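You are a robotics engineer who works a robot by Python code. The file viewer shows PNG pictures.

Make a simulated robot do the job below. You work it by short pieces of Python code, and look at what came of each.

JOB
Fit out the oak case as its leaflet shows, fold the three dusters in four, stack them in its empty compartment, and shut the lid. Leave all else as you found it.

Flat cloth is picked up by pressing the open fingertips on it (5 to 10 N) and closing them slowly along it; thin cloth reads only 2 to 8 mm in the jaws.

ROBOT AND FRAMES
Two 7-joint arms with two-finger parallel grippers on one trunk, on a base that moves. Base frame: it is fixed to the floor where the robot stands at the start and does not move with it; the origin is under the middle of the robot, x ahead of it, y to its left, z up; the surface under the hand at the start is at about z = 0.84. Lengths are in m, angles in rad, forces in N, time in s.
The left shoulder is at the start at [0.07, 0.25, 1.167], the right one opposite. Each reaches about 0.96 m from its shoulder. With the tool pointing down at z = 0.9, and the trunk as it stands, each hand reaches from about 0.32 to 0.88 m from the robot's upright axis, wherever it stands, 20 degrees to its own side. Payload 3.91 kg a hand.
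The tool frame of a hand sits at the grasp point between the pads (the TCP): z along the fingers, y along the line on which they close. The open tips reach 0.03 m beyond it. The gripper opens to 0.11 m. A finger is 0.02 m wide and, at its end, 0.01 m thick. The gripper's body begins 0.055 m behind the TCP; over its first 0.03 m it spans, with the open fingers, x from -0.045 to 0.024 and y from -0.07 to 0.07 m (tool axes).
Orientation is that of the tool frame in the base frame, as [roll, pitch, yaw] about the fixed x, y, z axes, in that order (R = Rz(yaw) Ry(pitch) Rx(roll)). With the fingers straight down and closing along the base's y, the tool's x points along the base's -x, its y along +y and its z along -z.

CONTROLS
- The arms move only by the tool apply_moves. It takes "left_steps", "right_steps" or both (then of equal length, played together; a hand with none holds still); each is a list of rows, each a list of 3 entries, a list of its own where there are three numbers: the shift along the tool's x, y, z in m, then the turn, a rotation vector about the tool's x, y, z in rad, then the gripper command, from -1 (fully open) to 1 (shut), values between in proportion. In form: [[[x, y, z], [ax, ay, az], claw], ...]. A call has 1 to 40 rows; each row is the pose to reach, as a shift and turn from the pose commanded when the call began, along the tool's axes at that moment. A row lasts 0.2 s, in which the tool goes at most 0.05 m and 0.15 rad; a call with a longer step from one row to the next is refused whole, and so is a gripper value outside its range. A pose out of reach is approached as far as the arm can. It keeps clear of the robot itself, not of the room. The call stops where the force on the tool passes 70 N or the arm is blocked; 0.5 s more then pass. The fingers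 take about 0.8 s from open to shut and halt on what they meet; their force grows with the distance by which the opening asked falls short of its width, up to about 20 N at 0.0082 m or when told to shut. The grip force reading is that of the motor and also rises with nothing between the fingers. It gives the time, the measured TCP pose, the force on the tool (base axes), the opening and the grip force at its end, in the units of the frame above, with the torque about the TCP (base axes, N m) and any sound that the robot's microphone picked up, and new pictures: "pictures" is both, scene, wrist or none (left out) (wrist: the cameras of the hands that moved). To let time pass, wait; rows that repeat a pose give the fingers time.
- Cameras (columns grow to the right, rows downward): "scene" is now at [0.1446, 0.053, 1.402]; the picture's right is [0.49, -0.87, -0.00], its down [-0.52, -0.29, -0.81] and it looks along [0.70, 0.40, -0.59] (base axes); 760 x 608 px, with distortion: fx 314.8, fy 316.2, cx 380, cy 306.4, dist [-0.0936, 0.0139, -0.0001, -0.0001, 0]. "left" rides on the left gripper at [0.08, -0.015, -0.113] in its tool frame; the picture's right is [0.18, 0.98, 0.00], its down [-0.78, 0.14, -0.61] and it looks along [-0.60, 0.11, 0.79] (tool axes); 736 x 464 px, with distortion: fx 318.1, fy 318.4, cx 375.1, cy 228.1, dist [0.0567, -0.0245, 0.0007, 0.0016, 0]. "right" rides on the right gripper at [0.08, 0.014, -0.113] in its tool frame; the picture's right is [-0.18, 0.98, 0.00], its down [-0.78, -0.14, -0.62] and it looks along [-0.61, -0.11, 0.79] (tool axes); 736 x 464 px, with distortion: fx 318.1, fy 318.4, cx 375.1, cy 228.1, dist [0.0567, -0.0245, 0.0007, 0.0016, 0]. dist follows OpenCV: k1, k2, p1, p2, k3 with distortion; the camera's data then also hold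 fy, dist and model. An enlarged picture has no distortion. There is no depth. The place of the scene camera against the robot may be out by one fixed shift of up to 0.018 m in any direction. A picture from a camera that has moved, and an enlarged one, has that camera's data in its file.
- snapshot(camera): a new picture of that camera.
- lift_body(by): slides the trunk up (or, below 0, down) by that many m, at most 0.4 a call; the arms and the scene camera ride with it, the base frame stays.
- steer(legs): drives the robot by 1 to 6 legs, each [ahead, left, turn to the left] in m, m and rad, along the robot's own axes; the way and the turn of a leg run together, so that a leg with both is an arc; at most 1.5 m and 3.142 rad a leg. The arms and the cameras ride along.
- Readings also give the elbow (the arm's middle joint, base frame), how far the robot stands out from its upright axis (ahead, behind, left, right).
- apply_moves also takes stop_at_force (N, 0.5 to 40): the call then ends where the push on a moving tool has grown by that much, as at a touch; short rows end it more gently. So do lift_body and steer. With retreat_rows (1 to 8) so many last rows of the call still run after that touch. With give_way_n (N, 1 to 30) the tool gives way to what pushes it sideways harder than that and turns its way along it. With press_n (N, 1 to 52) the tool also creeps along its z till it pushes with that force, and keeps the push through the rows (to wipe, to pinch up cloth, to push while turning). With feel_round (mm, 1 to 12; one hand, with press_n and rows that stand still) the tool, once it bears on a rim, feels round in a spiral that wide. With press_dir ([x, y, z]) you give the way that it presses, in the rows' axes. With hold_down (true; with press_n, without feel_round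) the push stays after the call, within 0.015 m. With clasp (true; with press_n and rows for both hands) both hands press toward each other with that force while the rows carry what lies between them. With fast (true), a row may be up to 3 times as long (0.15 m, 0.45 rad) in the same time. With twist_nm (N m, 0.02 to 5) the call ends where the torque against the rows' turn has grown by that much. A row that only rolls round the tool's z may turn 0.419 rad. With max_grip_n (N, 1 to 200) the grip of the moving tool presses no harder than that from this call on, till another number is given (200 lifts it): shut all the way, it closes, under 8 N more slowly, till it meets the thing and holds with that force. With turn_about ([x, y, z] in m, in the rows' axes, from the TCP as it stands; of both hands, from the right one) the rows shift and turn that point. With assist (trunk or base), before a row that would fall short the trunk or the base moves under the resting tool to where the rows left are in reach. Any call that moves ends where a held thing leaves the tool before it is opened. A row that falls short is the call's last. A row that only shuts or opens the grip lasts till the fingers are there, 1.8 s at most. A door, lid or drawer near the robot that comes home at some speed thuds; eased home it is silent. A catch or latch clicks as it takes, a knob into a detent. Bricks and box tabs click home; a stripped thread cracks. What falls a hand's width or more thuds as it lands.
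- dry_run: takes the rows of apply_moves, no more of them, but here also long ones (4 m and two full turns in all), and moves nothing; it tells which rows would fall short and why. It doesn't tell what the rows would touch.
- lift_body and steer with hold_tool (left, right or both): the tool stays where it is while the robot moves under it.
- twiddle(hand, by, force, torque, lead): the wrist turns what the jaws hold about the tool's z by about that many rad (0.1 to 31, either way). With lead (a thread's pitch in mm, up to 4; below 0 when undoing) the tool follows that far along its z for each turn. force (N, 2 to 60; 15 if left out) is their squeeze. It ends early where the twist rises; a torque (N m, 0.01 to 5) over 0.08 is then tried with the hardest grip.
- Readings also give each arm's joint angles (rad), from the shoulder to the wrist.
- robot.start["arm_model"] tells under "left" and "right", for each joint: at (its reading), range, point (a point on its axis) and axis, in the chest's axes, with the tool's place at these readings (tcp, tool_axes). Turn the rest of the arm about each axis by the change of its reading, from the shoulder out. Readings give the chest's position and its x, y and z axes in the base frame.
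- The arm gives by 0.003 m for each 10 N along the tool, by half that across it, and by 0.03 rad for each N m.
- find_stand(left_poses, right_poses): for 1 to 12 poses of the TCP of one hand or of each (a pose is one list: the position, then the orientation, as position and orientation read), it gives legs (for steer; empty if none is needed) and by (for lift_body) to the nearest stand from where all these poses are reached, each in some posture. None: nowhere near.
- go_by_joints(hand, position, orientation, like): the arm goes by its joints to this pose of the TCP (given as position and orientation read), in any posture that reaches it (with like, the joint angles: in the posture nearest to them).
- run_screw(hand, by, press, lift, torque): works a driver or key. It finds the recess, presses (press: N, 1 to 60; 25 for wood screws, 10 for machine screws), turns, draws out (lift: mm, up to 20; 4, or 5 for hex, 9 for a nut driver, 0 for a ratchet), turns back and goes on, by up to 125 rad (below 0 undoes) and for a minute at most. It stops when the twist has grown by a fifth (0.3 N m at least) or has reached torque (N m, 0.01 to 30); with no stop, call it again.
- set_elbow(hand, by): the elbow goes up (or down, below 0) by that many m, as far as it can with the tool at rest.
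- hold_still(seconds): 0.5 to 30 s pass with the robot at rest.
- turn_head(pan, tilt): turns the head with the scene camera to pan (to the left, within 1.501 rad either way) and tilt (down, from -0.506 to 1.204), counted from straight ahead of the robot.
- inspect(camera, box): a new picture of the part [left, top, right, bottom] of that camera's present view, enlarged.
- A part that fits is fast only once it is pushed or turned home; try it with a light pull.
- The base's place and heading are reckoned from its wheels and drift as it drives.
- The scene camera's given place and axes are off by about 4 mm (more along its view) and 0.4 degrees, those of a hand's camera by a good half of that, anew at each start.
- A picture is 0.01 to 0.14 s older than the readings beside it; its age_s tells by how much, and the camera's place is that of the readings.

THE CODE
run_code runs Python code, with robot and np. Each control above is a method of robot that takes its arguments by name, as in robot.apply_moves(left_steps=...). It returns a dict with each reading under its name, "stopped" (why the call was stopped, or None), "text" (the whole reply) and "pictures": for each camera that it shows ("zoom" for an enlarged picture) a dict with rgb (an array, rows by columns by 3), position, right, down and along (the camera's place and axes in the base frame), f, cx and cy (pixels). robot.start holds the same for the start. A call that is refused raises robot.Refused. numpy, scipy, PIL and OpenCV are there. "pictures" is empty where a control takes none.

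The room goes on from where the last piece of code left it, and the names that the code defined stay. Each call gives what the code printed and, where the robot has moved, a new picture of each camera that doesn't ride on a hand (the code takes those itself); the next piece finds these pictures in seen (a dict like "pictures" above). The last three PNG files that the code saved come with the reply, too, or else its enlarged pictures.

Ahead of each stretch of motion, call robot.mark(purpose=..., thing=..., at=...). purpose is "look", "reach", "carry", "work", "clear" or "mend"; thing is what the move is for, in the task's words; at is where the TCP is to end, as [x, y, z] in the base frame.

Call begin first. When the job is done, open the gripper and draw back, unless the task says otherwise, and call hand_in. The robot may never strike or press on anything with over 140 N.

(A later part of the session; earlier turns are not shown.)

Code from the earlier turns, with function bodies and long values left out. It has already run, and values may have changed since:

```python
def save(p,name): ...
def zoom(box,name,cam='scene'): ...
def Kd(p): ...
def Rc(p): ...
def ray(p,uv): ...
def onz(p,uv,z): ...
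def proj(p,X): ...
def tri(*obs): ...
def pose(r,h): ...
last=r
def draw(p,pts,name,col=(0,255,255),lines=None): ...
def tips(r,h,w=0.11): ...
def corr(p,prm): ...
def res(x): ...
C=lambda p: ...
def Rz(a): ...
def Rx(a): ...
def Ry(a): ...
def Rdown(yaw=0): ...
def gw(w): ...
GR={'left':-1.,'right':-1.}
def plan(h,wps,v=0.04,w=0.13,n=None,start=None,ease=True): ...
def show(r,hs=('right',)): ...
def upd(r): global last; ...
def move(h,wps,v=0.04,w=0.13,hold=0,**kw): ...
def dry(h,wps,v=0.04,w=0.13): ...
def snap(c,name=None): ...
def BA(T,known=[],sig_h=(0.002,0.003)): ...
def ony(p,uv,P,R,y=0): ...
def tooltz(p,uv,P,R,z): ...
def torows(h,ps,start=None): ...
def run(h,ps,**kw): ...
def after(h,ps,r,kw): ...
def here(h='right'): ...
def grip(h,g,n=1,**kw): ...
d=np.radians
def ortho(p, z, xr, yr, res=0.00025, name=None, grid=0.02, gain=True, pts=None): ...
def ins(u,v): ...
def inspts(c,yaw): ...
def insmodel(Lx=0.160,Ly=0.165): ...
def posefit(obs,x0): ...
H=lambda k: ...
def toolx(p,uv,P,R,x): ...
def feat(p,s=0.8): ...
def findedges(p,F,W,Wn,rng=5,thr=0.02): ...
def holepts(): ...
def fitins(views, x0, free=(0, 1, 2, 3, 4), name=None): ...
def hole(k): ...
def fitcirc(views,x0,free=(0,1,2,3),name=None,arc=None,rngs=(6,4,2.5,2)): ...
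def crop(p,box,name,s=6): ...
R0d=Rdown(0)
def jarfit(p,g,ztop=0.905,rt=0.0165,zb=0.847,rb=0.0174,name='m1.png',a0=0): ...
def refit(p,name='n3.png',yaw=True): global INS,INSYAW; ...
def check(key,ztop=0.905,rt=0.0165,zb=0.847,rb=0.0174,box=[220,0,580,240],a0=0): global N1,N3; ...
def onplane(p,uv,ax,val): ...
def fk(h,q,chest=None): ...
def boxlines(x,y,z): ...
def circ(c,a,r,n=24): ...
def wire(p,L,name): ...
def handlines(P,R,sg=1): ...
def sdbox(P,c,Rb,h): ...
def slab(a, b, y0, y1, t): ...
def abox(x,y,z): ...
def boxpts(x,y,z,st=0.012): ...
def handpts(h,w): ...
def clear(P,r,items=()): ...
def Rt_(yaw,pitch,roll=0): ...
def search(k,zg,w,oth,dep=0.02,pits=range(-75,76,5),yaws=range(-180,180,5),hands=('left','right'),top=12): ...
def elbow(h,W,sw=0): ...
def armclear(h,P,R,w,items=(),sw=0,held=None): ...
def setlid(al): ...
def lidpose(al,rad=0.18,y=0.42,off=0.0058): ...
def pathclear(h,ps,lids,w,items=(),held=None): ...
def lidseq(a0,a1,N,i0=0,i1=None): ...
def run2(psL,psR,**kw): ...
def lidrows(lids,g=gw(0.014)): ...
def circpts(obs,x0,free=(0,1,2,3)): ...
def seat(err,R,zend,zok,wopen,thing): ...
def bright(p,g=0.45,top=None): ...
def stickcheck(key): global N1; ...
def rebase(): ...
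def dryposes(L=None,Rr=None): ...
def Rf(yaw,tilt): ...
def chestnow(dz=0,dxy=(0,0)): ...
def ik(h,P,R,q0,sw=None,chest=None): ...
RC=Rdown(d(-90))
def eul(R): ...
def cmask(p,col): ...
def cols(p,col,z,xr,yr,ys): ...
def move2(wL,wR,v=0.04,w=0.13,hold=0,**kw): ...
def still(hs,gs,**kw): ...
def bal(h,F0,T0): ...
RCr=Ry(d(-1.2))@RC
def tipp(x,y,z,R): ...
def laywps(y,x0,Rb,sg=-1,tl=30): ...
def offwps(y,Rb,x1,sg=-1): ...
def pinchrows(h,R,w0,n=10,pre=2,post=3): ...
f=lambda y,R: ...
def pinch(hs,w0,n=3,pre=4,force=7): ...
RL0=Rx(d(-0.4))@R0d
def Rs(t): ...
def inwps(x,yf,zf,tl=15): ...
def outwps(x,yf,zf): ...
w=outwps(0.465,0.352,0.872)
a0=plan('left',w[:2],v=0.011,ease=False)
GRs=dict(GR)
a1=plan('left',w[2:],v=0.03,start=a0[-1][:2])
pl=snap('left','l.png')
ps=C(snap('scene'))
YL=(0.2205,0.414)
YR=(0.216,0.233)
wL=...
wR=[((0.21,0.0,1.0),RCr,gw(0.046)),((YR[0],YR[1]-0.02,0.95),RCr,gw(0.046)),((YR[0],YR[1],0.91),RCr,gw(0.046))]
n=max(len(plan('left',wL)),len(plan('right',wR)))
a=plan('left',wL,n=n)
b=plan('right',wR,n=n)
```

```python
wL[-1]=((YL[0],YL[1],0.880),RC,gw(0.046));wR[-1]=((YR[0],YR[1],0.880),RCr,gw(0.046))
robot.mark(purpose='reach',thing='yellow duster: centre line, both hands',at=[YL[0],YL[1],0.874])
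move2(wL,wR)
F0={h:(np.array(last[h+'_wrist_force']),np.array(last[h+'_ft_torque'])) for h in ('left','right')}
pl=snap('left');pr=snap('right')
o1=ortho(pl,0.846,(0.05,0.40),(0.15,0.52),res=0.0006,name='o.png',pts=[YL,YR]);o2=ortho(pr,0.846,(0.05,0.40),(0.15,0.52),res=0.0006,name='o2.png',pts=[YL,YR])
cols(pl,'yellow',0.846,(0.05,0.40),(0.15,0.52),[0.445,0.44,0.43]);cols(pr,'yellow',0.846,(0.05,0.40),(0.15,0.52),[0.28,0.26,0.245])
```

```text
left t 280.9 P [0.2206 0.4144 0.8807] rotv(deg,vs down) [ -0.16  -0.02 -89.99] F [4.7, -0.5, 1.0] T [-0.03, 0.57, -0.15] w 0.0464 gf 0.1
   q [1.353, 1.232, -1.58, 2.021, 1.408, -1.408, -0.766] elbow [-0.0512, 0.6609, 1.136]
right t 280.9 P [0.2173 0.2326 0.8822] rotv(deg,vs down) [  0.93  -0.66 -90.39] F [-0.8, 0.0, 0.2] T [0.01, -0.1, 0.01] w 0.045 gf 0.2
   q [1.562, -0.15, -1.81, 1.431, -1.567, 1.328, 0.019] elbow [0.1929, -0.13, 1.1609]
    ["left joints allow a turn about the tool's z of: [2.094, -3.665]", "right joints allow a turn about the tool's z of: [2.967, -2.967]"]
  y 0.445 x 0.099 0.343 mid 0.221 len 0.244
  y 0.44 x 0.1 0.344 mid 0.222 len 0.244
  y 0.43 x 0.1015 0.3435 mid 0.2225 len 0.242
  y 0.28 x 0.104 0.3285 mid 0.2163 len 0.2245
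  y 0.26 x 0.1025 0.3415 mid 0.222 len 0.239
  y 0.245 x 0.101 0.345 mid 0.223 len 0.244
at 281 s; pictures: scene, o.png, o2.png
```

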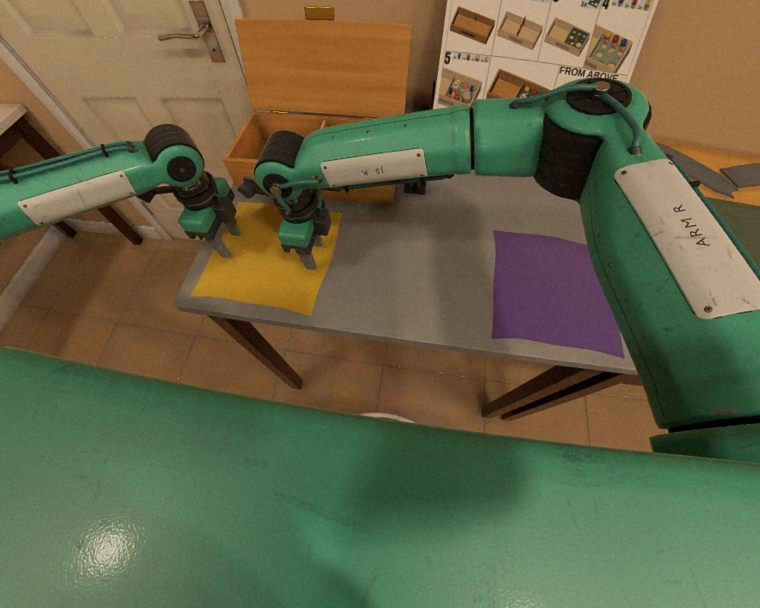

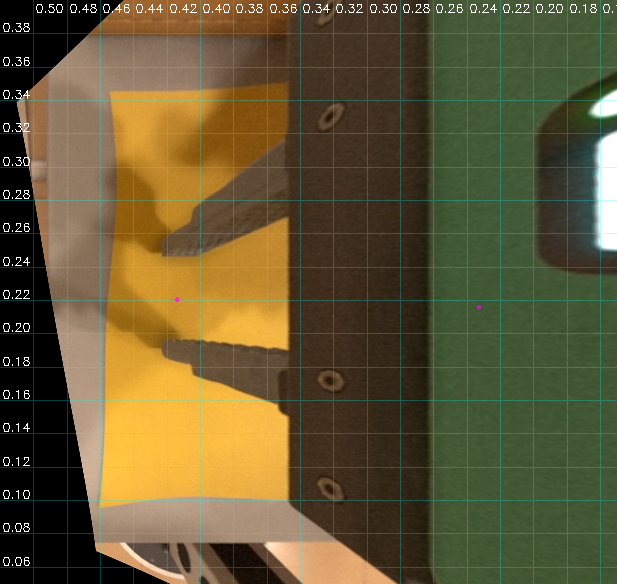

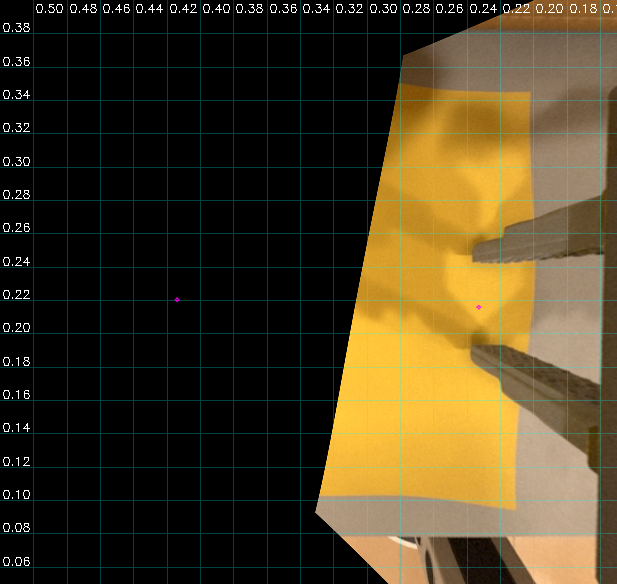

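```python
robot.mark(purpose='work',thing='yellow duster: pinch the centre line',at=[YL[0],YL[1],0.873])
still(('left','right'),[gw(0.046)]*4,press_n=7)
for h in ('left','right'): bal(h,*F0[h])
```

```text
left t 282.1 P [0.2206 0.4146 0.8735] rotv(deg,vs down) [ -0.11  -0.07 -89.99] F [4.6, -0.1, 2.9] T [-0.01, 0.55, -0.13] w 0.0464 gf 0.2
   q [1.339, 1.229, -1.585, 2.014, 1.396, -1.395, -0.766] elbow [-0.05, 0.661, 1.134]
right t 282.1 P [0.2178 0.2326 0.8736] rotv(deg,vs down) [  0.79  -0.61 -90.39] F [-0.5, 0.0, 3.6] T [-0.02, 0.01, 0.0] w 0.045 gf 0.1
   q [1.55, -0.155, -1.82, 1.419, -1.574, 1.321, 0.014] elbow [0.1919, -0.1293, 1.1561]
    ["left joints allow a turn about the tool's z of: [2.094, -3.665]", "right joints allow a turn about the tool's z of: [2.967, -2.967]"]
left dF [-0.1  0.4  1.9] centre of pressure x,y 0.0121 0.0042
right dF [0.3 0.  3.4] centre of pressure x,y -0.035 -0.0088
at 282 s; pictures: scene
```

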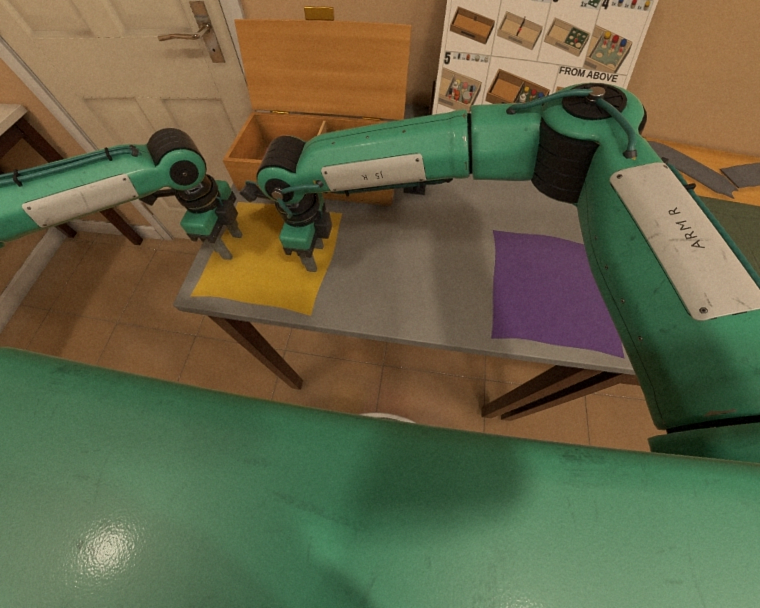

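```python
RCr2=Ry(d(-0.4))@RC
pL=here('left');pR=here('right')
run2([(pL,RC,gw(0.046))]*4,[(pR,RCr2,gw(0.046))]*4,press_n=7)
for h in ('left','right'): bal(h,*F0[h])
```

```text
left t 283.0 P [0.2206 0.4145 0.8734] rotv(deg,vs down) [  0.07  -0.07 -89.99] F [4.1, 0.7, 8.5] T [0.06, 0.62, -0.13] w 0.0464 gf 0.2
   q [1.339, 1.227, -1.585, 2.014, 1.395, -1.395, -0.766] elbow [-0.049, 0.6611, 1.1341]
right t 283.0 P [0.2177 0.2325 0.8732] rotv(deg,vs down) [  0.25  -0.25 -90.5 ] F [0.4, 0.1, 6.4] T [0.0, -0.01, 0.0] w 0.0446 gf 0.1
   q [1.545, -0.155, -1.819, 1.41, -1.566, 1.325, 0.005] elbow [0.1919, -0.1281, 1.154]
    ["left joints allow a turn about the tool's z of: [2.094, -3.665]", "right joints allow a turn about the tool's z of: [2.967, -2.967]"]
left dF [-0.6  1.2  7.5] centre of pressure x,y -0.0043 0.0072
right dF [1.2 0.1 6.2] centre of pressure x,y -0.0203 -0.0021
at 283 s; pictures: scene
```

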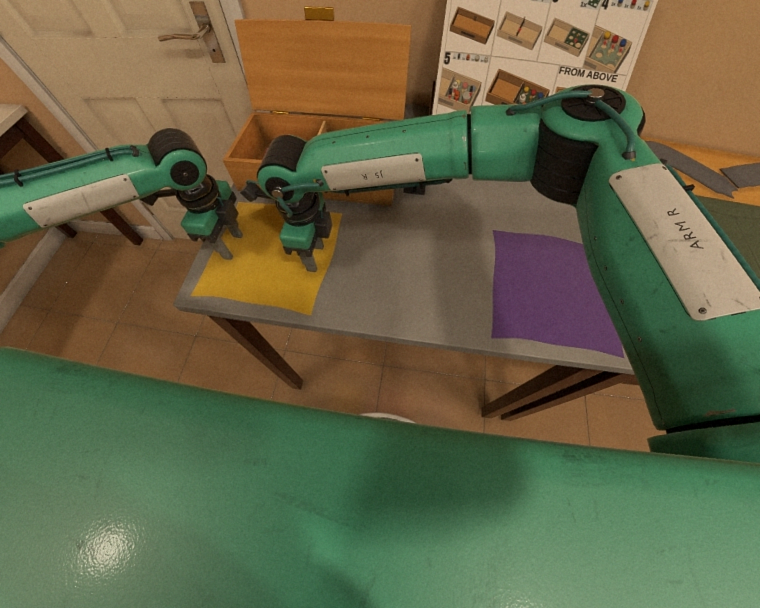

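```python
pL=here('left');pR=here('right')
ws=[0.046,0.031,0.015,0.0]
run2([(pL,RC,gw(w)) for w in ws],[(pR,RC,gw(w)) for w in ws],press_n=7)
still(('left','right'),[1.]*3,press_n=2)
pl=snap('left','l.png');pr=snap('right','r.png');zoom([170,170,370,330],'z.png');
```

```text
left t 288.6 P [0.2216 0.4143 0.8735] rotv(deg,vs down) [  0.25  -0.25 -89.99] F [5.3, 0.3, 7.7] T [0.02, 0.62, -0.14] w 0.0019 gf 20.1
   q [1.335, 1.227, -1.58, 2.012, 1.391, -1.393, -0.766] elbow [-0.049, 0.6601, 1.1331]
right t 288.6 P [0.2178 0.2325 0.8732] rotv(deg,vs down) [  0.16   0.02 -90.16] F [-1.3, -0.6, 6.7] T [-0.01, -0.07, 0.0] w 0.0019 gf 18.5
   q [1.545, -0.155, -1.817, 1.408, -1.564, 1.325, 0.0] elbow [0.192, -0.129, 1.154]
    ["left joints allow a turn about the tool's z of: [2.094, -3.665]", "right joints allow a turn about the tool's z of: [2.967, -2.967]"]
left t 289.4 P [0.2207 0.4144 0.8737] rotv(deg,vs down) [  0.07  -0.25 -89.99] F [5.2, -0.7, 1.6] T [-0.02, 0.61, -0.15] w 0.0019 gf 20.0
   q [1.335, 1.229, -1.58, 2.016, 1.395, -1.395, -0.766] elbow [-0.0501, 0.6611, 1.1332]
right t 289.4 P [0.218  0.2325 0.8732] rotv(deg,vs down) [  0.16   0.02 -90.16] F [-0.8, 0.1, 3.0] T [0.03, -0.08, 0.0] w 0.0019 gf 18.2
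   q [1.545, -0.154, -1.815, 1.412, -1.564, 1.325, 0.0] elbow [0.192, -0.129, 1.154]
    ["left joints allow a turn about the tool's z of: [2.094, -3.665]", "right joints allow a turn about the tool's z of: [2.967, -2.967]"]
at 290 s; pictures: scene, l.png, r.png, z.png
```

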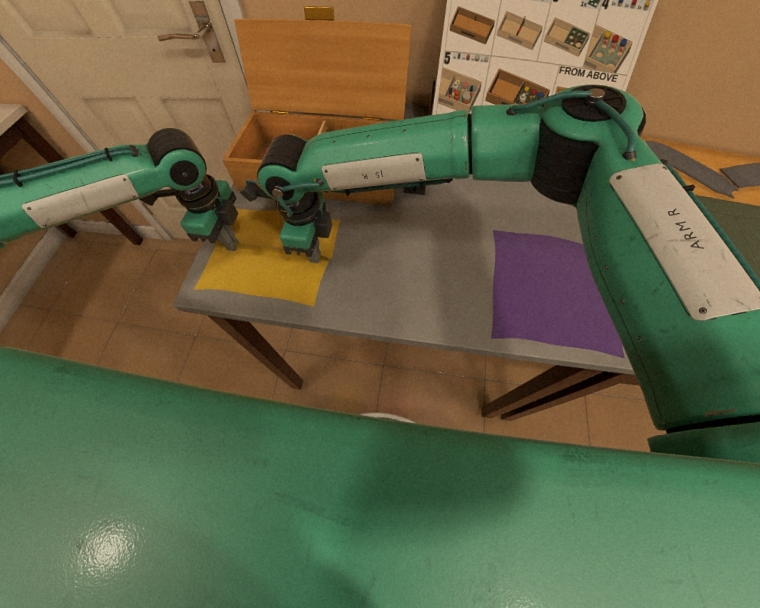

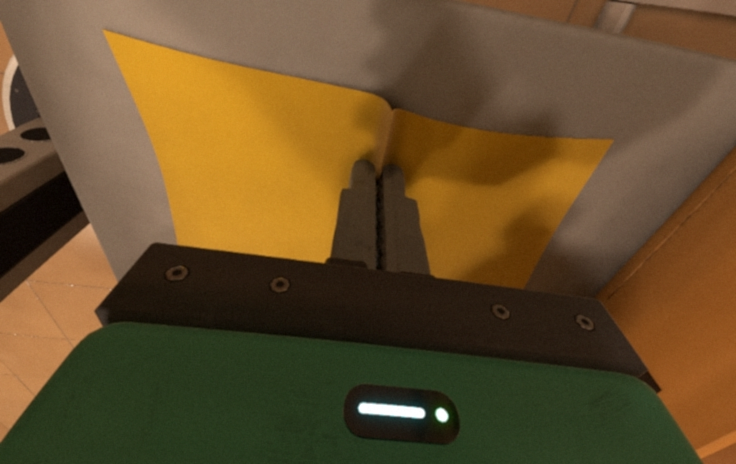

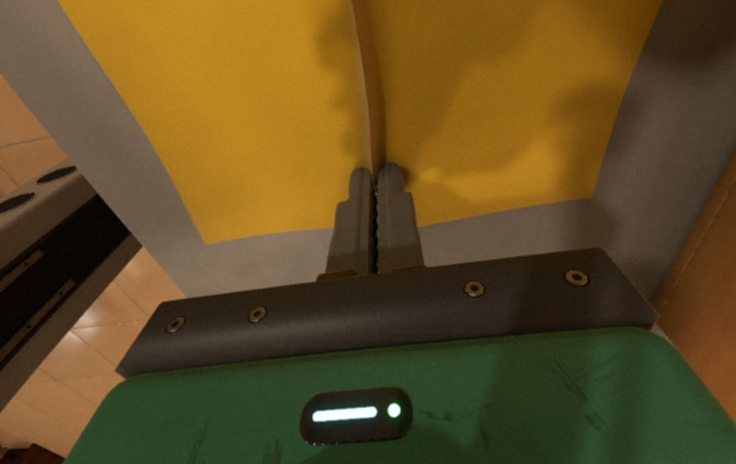

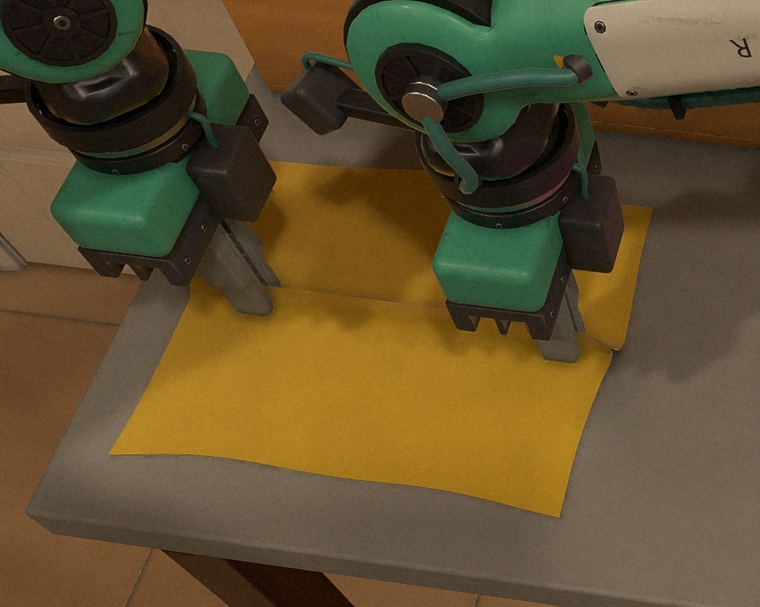

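```python
robot.mark(purpose='work',thing='yellow duster: first fold, lift by the centre line',at=[0.29,0.414,1.0])
wL=[((0.228,0.4145,0.94),RC,1.),((0.255,0.4145,0.99),RC,1.),((0.29,0.4145,1.0),RC,1.)]
wR=[((0.226,0.2322,0.94),RC,1.),((0.254,0.2322,0.99),RC,1.),((0.29,0.2322,1.0),RC,1.)]
move2(wL,wR,v=0.018)
pl=snap('left','l.png');zoom([170,130,390,306],'z.png')
wL=laywps(0.4145,0.29,RC); wR=laywps(0.2322,0.29,RC)
a=plan('left',wL,n=12); b=plan('right',wR,n=12)
print(robot.dry_run(left_steps=torows('left',a),right_steps=torows('right',b))['text'])
```

```text
left t 292.0 P [0.2898 0.4152 0.9991] rotv(deg,vs down) [ -0.11  -0.25 -90.1 ] F [4.8, -1.0, 0.7] T [0.03, 0.58, -0.13] w 0.0019 gf 19.8
   q [1.552, 1.117, -1.48, 1.838, 1.578, -1.639, -0.852] elbow [-0.0062, 0.6418, 1.1649]
right t 292.0 P [0.2893 0.2323 0.9995] rotv(deg,vs down) [ -0.07   0.07 -90.16] F [-0.7, -0.2, 0.1] T [0.05, -0.09, 0.01] w 0.0019 gf 18.4
   q [1.693, -0.155, -1.665, 1.22, -1.421, 1.504, -0.204] elbow [0.1901, -0.1281, 1.2131]
    ["left joints allow a turn about the tool's z of: [2.094, -3.84]", "right joints allow a turn about the tool's z of: [3.316, -2.793]"]
every row is in reach
at 293 s; pictures: scene, l.png, z.png
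```

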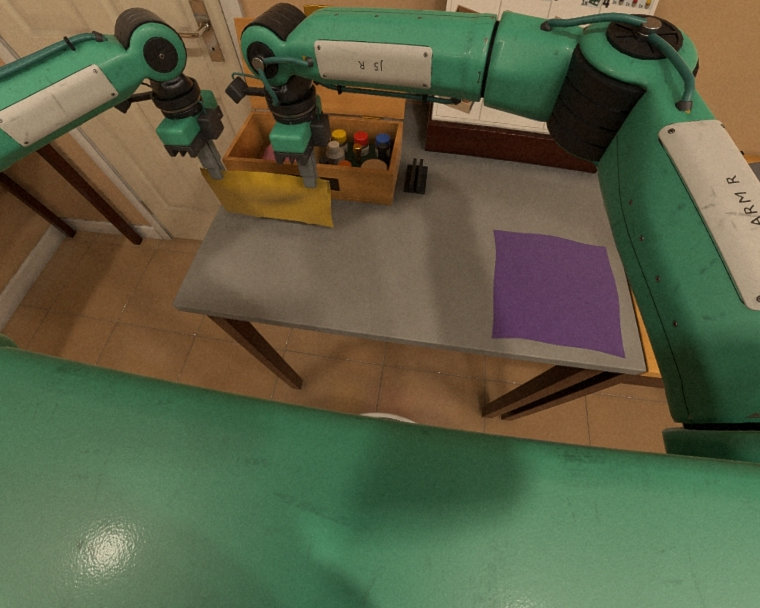

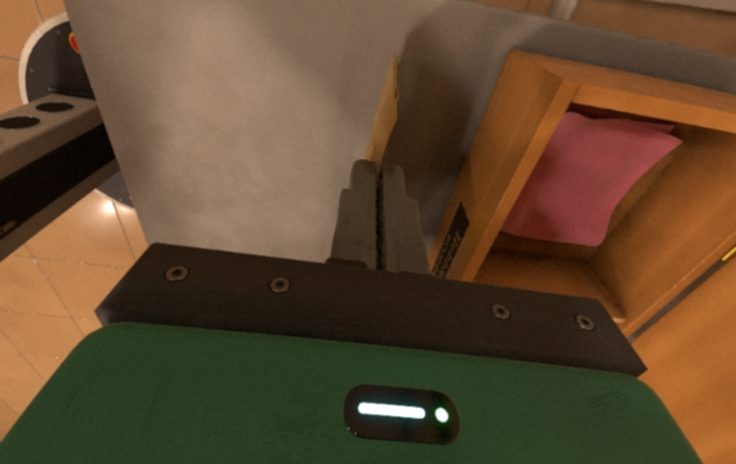

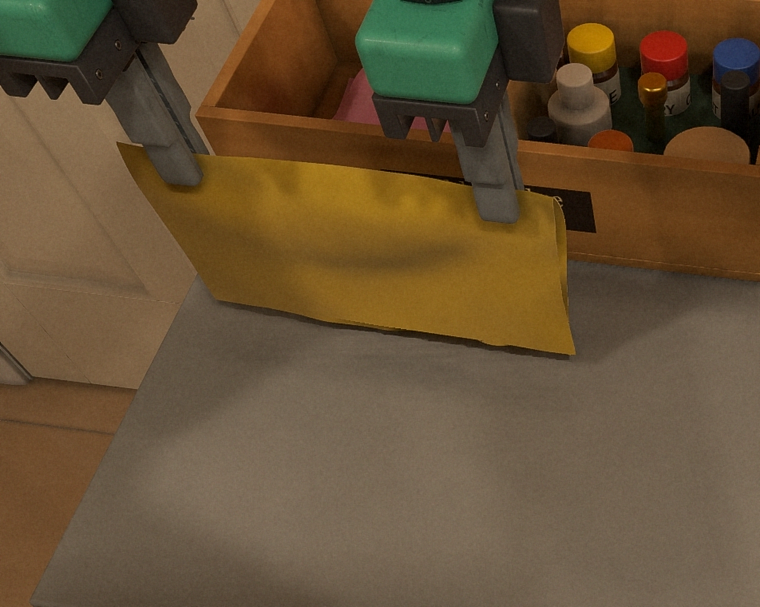

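```python
robot.mark(purpose='work',thing='yellow duster: first fold, lay down',at=[0.163,0.4145,0.883])
run2(a,b)
def leave(yL,yR,x1,RbR,endL,endR,nR=None):
    wL=offwps(yL,RC,x1)+[((endL[0]-0.02,0.5*(yL+endL[1]),0.965),Rdown(d(-45)),gw(0.05)),(endL,R0d,gw(0.075))]
    wR=offwps(yR,RbR,x1)+endR
    b0=plan('right',wR[:2],n=4,ease=False);a0=plan('left',wL[:2],n=4,ease=False)
    GRs=dict(GR);GR['left']=a0[-1][2];GR['right']=b0[-1][2]
    a1=plan('left',wL[2:],start=a0[-1][:2]);b1=plan('right',wR[2:],start=b0[-1][:2],v=0.045)
    GR.update(GRs)
    n=max(len(a1),len(b1));a1+=[a1[-1]]*(n-len(a1));b1+=[b1[-1]]*(n-len(b1))
    return a0+a1,b0+b1
robot.mark(purpose='clear',thing='yellow duster: let go of the crease',at=[0.217,0.324,0.955])
still(('left','right'),[gw(0.016)])
a,b=leave(0.4145,0.2322,0.178,RC,(0.217,0.324,0.955),[((0.19,0.08,0.985),RCr2,gw(0.04)),((0.213,-0.335,0.97),RCr,gw(0.046))])
t=robot.dry_run(left_steps=torows('left',a),right_steps=torows('right',b))['text'];print(t,len(a))
if t.startswith('every'):
    run2(a,b)
    pl=snap('left','l.png'); ortho(pl,0.848,(0.10,0.36),(0.15,0.50),res=0.0005,name='o.png')
    zoom([170,170,370,330],'z.png')
    cols(pl,'yellow',0.848,(0.10,0.36),(0.15,0.50),[0.44,0.41,0.36,0.324,0.29,0.25,0.21])
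```

```text
left t 295.4 P [0.1632 0.4134 0.8832] rotv(deg,vs down) [ 23.38 -23.64 -87.7 ] F [5.0, -2.8, 1.0] T [-0.12, 0.59, -0.1] w 0.0019 gf 19.7
   q [1.199, 1.513, -1.618, 2.412, 0.745, -1.04, -0.431] elbow [-0.1587, 0.6889, 1.1499]
right t 295.4 P [0.1629 0.2324 0.8834] rotv(deg,vs down) [ 23.73 -23.31 -87.87] F [-0.8, 2.2, 0.5] T [0.07, -0.06, 0.03] w 0.0019 gf 17.8
   q [1.698, -0.269, -1.969, 1.747, -2.011, 1.374, 0.571] elbow [0.1789, -0.0861, 1.208]
    ["left joints allow a turn about the tool's z of: [2.443, -3.316]", "right joints allow a turn about the tool's z of: [3.142, -1.92]"]
left t 295.9 P [0.1633 0.4138 0.8836] rotv(deg,vs down) [ 23.29 -23.72 -87.67] F [5.1, -0.6, 0.7] T [-0.07, 0.56, -0.08] w 0.016 gf 0.0
   q [1.199, 1.513, -1.616, 2.41, 0.75, -1.038, -0.435] elbow [-0.1589, 0.6889, 1.151]
right t 295.9 P [0.163  0.2319 0.8833] rotv(deg,vs down) [ 23.54 -23.32 -87.91] F [-0.4, -0.2, 0.6] T [0.04, -0.01, 0.0] w 0.016 gf 0.1
   q [1.698, -0.267, -1.969, 1.747, -2.009, 1.374, 0.569] elbow [0.1789, -0.0861, 1.208]
    ["left joints allow a turn about the tool's z of: [2.443, -3.316]", "right joints allow a turn about the tool's z of: [3.142, -1.92]"]
every row is in reach 18
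left t 301.0 P [0.2169 0.3245 0.9544] rotv(deg,vs down) [0.09 0.29 0.02] F [0.3, -0.6, 0.3] T [0.09, 0.03, 0.01] w 0.0758 gf 0.0
   q [1.421, 1.072, -1.463, 2.11, 1.497, -1.59, 1.035] elbow [0.0081, 0.6321, 1.141]
right t 301.0 P [ 0.2121 -0.3345  0.9675] rotv(deg,vs down) [  0.79  -0.61 -90.1 ] F [-0.9, -0.2, 0.1] T [0.04, -0.11, 0.0] w 0.0461 gf 0.0
   q [1.77, 1.271, -1.833, 2.082, -1.567, 1.464, -0.766] elbow [-0.0651, -0.586, 1.1922]
    ["left joints allow a turn about the tool's z of: [4.014, -1.92]", "right joints allow a turn about the tool's z of: [3.665, -2.094]"]
  y 0.44 x 0.1595 0.2645 mid 0.212 len 0.105
  y 0.41 x 0.1615 0.246 mid 0.2037 len 0.0845
  y 0.36 x 0.162 0.2745 mid 0.2182 len 0.1125
  y 0.324 x 0.165 0.2815 mid 0.2232 len 0.1165
  y 0.29 x 0.1655 0.282 mid 0.2237 len 0.1165
  y 0.25 x 0.1625 0.253 mid 0.2078 len 0.0905
  y 0.21 x 0.1665 0.277 mid 0.2217 len 0.1105
at 301 s; pictures: scene, l.png, o.png, z.png
```

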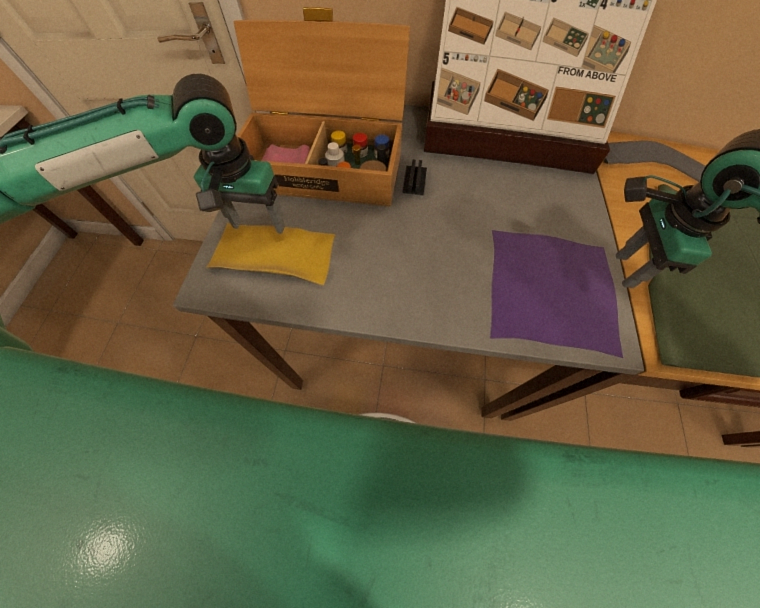

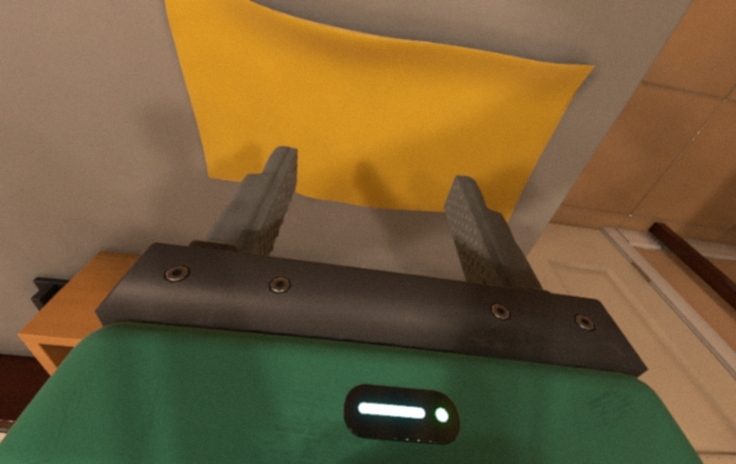

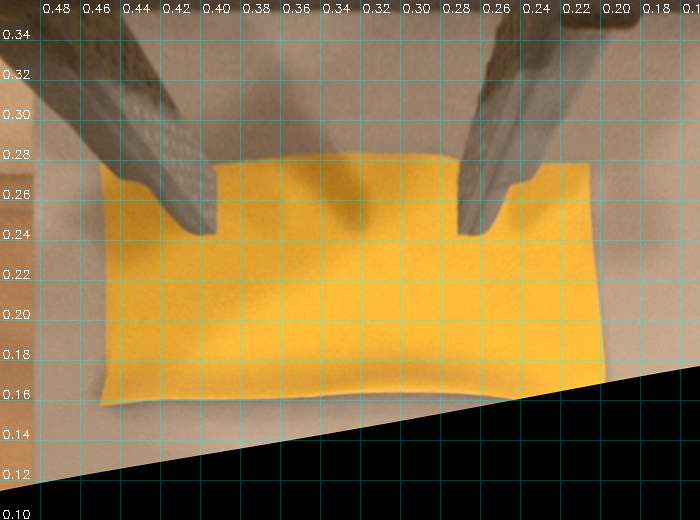

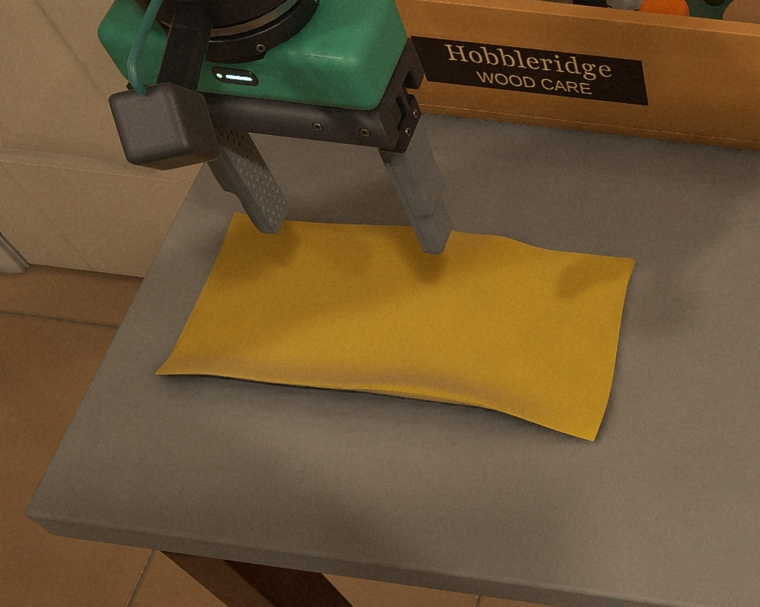

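```python
robot.mark(purpose='reach',thing='yellow duster: middle of the strip',at=[0.221,0.325,0.874])
move('left',[((0.221,0.325,0.880),RL0,gw(0.075))],v=0.03)
F0['left']=(np.array(last['left_wrist_force']),np.array(last['left_ft_torque']))
robot.mark(purpose='work',thing='yellow duster: pinch both layers',at=[0.221,0.325,0.873])
still(('left',),[gw(0.075)]*6,press_n=8)
bal('left',*F0['left'])
```

```text
left t 302.1 P [0.2206 0.3247 0.8792] rotv(deg,vs down) [-0.32  0.29  0.02] F [0.4, -0.4, 0.6] T [0.05, 0.05, 0.01] w 0.0758 gf 0.1
   q [1.292, 1.054, -1.515, 2.063, 1.365, -1.466, 1.016] elbow [0.0081, 0.629, 1.1121]
    ["left joints allow a turn about the tool's z of: [4.014, -1.92]"]
left t 303.7 P [0.2201 0.3246 0.8738] rotv(deg,vs down) [-0.21  0.   -0.02] F [0.4, -1.0, 7.4] T [0.23, 0.04, 0.01] w 0.0749 gf 0.1
   q [1.279, 1.052, -1.518, 2.061, 1.347, -1.457, 1.018] elbow [0.008, 0.628, 1.1091]
    ["left joints allow a turn about the tool's z of: [4.014, -1.92]"]
left dF [ 0.  -0.6  6.8] centre of pressure x,y 0.0015 0.0291
at 304 s; pictures: scene
```

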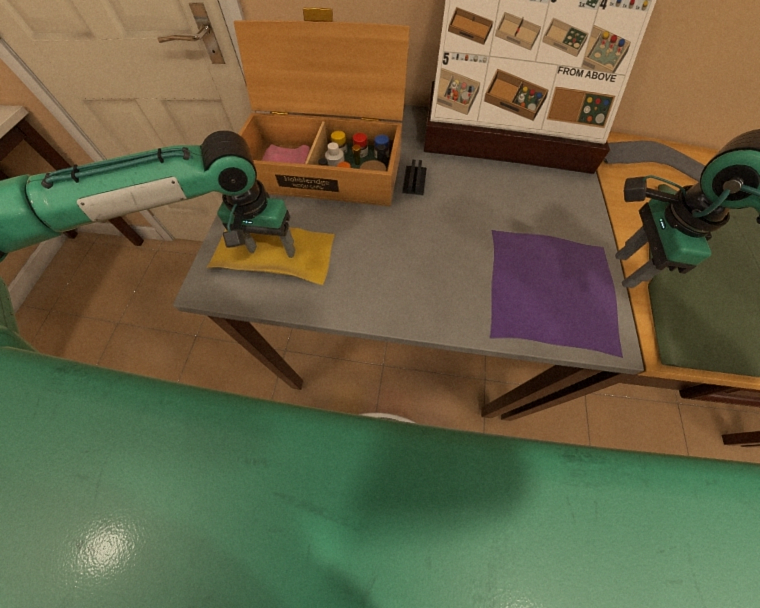

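```python
pL=here('left')
run('left',[(pL,R0d,gw(0.075))]*2,press_n=8)
bal('left',*F0['left'])
still(('left',),[gw(w) for w in np.linspace(0.075,0,8)[1:]],press_n=8)
still(('left',),[1.]*3,press_n=2)
pl=snap('left','l.png'); zoom([180,190,350,326],'z.png');
```

```text
left t 304.3 P [0.2202 0.3244 0.8737] rotv(deg,vs down) [-0.09 -0.11 -0.02] F [-0.2, -1.0, 7.4] T [0.14, 0.04, 0.02] w 0.075 gf 0.1
   q [1.279, 1.051, -1.518, 2.061, 1.347, -1.459, 1.021] elbow [0.008, 0.628, 1.1091]
    ["left joints allow a turn about the tool's z of: [4.014, -1.92]"]
left dF [-0.6 -0.6  6.8] centre of pressure x,y 0.0041 0.0159
left t 312.2 P [0.2204 0.3246 0.8738] rotv(deg,vs down) [-0.21 -0.11 -0.02] F [0.0, -1.0, 6.4] T [0.08, 0.05, 0.0] w 0.0037 gf 6.1
   q [1.274, 1.052, -1.51, 2.061, 1.346, -1.461, 1.016] elbow [0.008, 0.6281, 1.1079]
    ["left joints allow a turn about the tool's z of: [4.014, -1.92]"]
left t 313.2 P [0.2202 0.3247 0.8739] rotv(deg,vs down) [-0.09  0.   -0.02] F [0.2, 0.3, 2.7] T [0.02, 0.03, 0.01] w 0.003 gf 4.1
   q [1.274, 1.052, -1.51, 2.063, 1.346, -1.463, 1.018] elbow [0.008, 0.6281, 1.1079]
    ["left joints allow a turn about the tool's z of: [4.014, -1.92]"]
at 313 s; pictures: scene, l.png, z.png
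```

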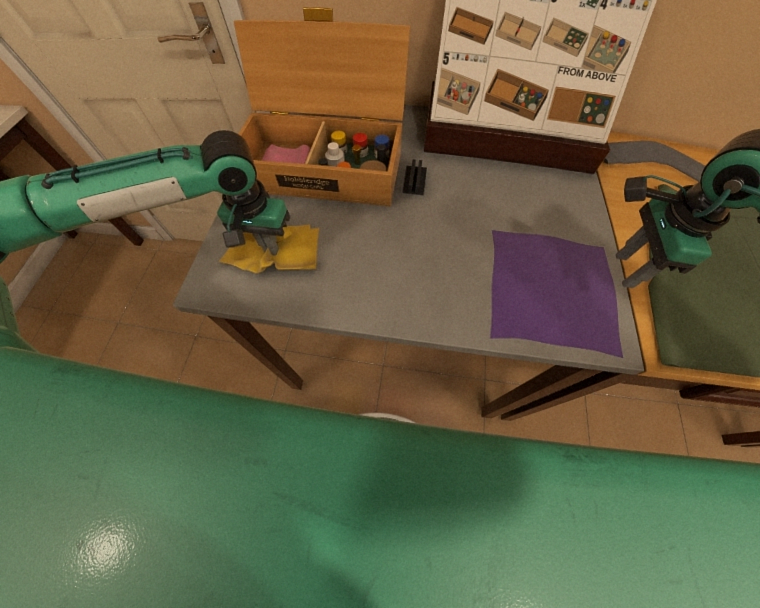

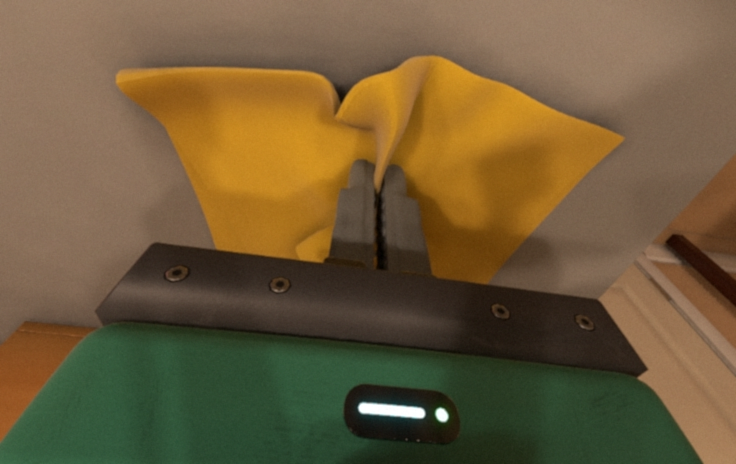

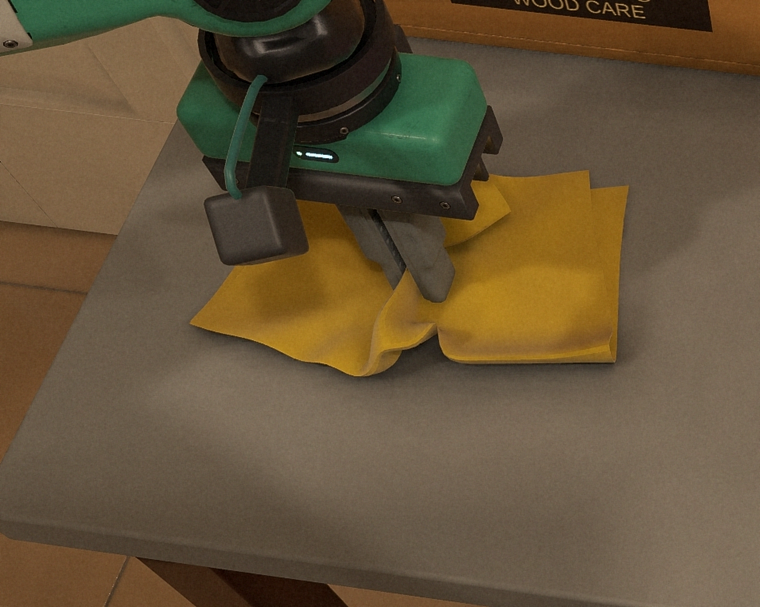

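```python
robot.mark(purpose='work',thing='yellow duster: second fold, lift by the middle',at=[0.221,0.325,1.0])
move('left',[((0.221,0.325,0.912),R0d,1.)],v=0.013)
pl=snap('left','l.png'); zoom([180,180,350,316],'z.png');
```

```text
left t 314.4 P [0.2212 0.3247 0.9114] rotv(deg,vs down) [-0.21  0.   -0.09] F [0.3, -0.4, 0.5] T [0.06, 0.03, -0.01] w 0.0029 gf 4.6
   q [1.323, 1.061, -1.466, 2.084, 1.41, -1.529, 1.019] elbow [0.008, 0.6301, 1.12]
    ["left joints allow a turn about the tool's z of: [4.014, -1.92]"]
at 314 s; pictures: scene, l.png, z.png
```

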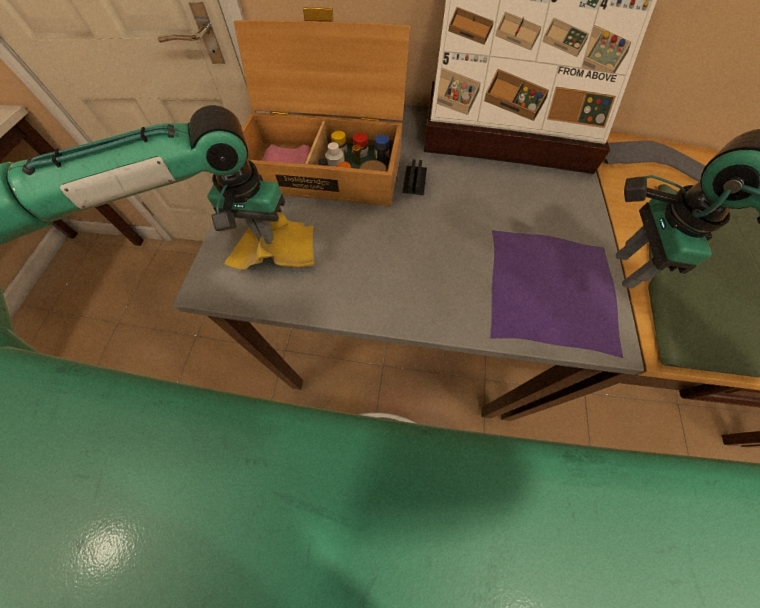

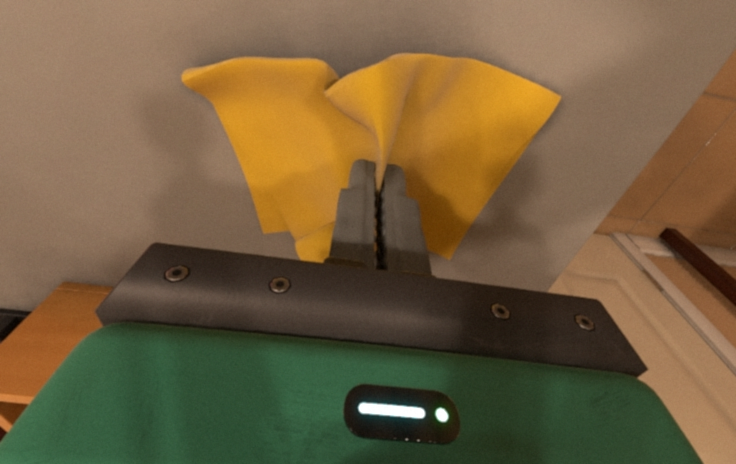

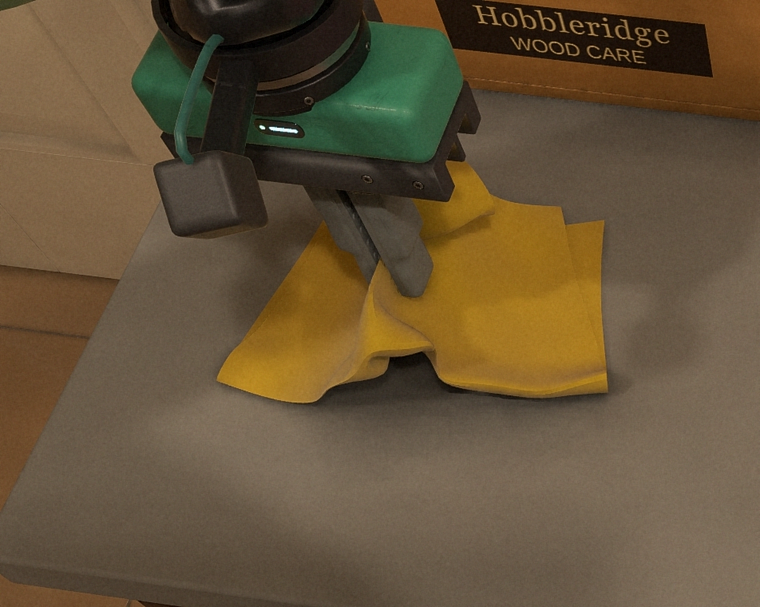

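```python
move('left',[((0.222,0.328,0.97),R0d,1.),((0.228,0.34,1.005),R0d,1.)],v=0.018)
pl=snap('left','l.png'); zoom([160,130,350,282],'z.png');
```

```text
left t 316.3 P [0.2283 0.3401 1.0048] rotv(deg,vs down) [-0.21  0.   -0.09] F [0.4, -0.5, 0.1] T [0.05, 0.05, 0.0] w 0.0029 gf 3.8
   q [1.473, 1.087, -1.381, 2.073, 1.58, -1.677, 0.981] elbow [0.0039, 0.636, 1.1549]
    ["left joints allow a turn about the tool's z of: [3.84, -1.92]"]
at 317 s; pictures: scene, l.png, z.png
```

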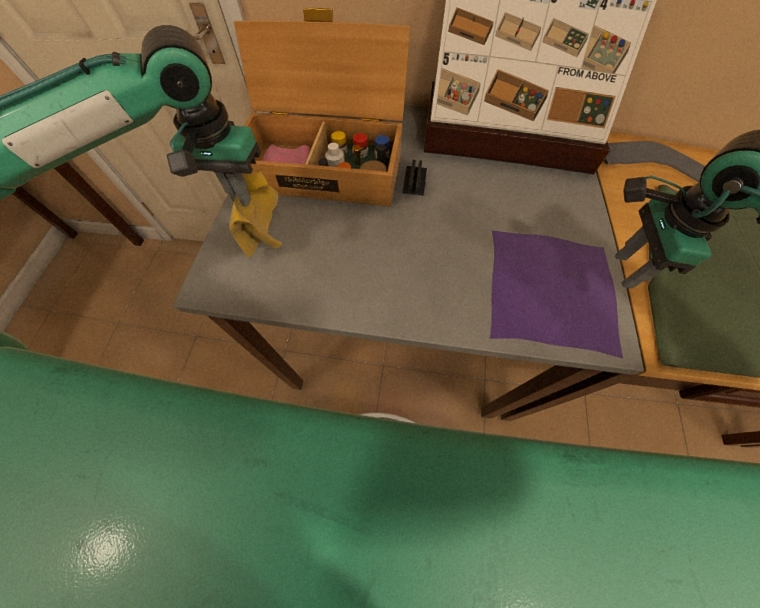

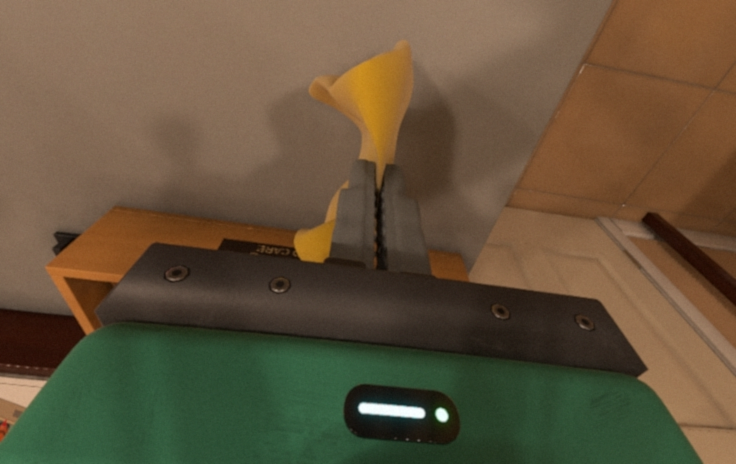

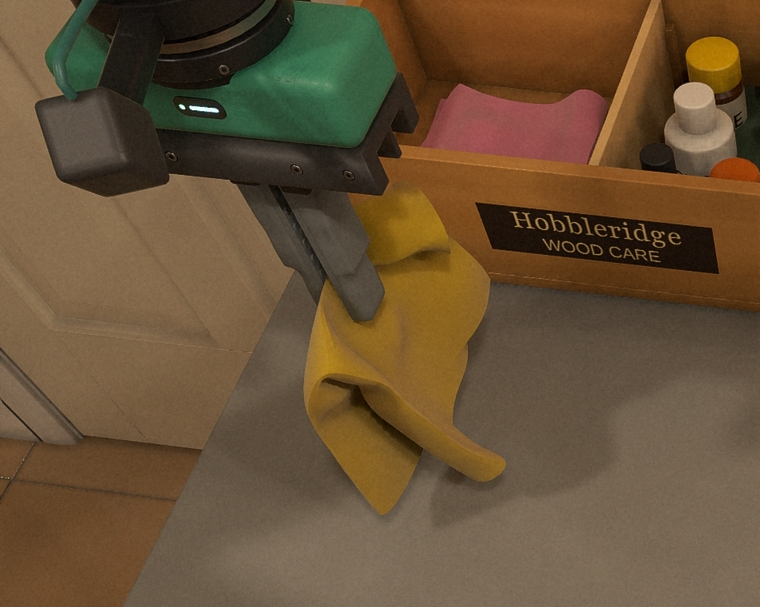

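```python
robot.mark(purpose='carry',thing='folded yellow duster onto the stack',at=[0.465,0.342,0.912])
wC=[((0.285,0.45,1.045),R0d,1.),((0.37,0.52,1.06),R0d,1.),((0.445,0.53,1.042),R0d,1.),((0.465,0.518,1.026),R0d,1.)]
move('left',wC,v=0.032)
pl=snap('left','l.png'); zoom([170,60,370,220],'z.png');
```

```text
left t 319.3 P [0.465  0.5191 1.0259] rotv(deg,vs down) [-0.09  0.   -0.09] F [0.1, -0.1, 0.5] T [0.01, 0.01, 0.01] w 0.0029 gf 4.2
   q [1.545, 0.794, -1.361, 0.972, 1.45, -1.714, 0.168] elbow [0.0951, 0.562, 1.1669]
    ["left joints allow a turn about the tool's z of: [3.142, -2.793]"]
at 320 s; pictures: scene, l.png, z.png
```

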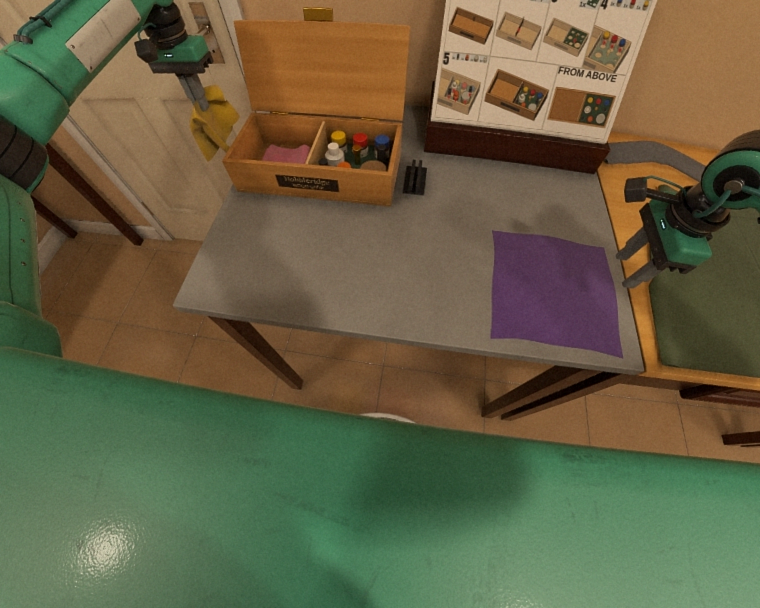

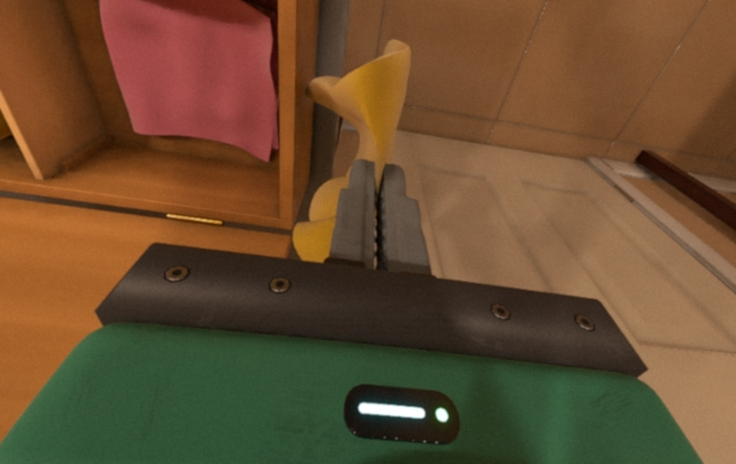

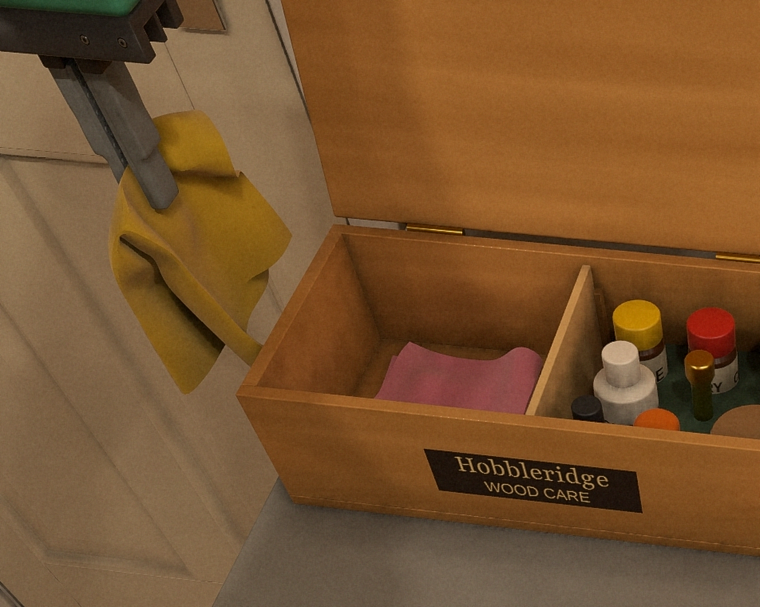

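```python
def inwps(x,yf,zf,tl=15):
    o=[]
    for y,z,t in [(0.47,0.978,3),(0.422,0.945+(zf-0.872)*0.3,8),(0.5*(0.422+yf),0.897+(zf-0.872)*0.8,tl-2),(yf,zf,tl)]:
        o.append((tipp(x,y,z,Rs(t)),Rs(t),1.))
    return o
w=inwps(0.465,0.352,0.884,tl=18)
move('left',w,v=0.02)
pl=snap('left','l.png'); zoom([200,70,400,230],'z.png');
```

```text
left t 324.3 P [0.465  0.3415 0.9128] rotv(deg,vs down) [17.91  0.13  0.07] F [0.8, -0.4, 0.6] T [0.0, 0.09, 0.07] w 0.0029 gf 4.4
   q [1.447, 0.55, -1.541, 1.169, 1.232, -1.677, 0.62] elbow [0.15, 0.4831, 1.126]
    ["left joints allow a turn about the tool's z of: [3.665, -2.443]"]
at 324 s; pictures: scene, l.png, z.png
```

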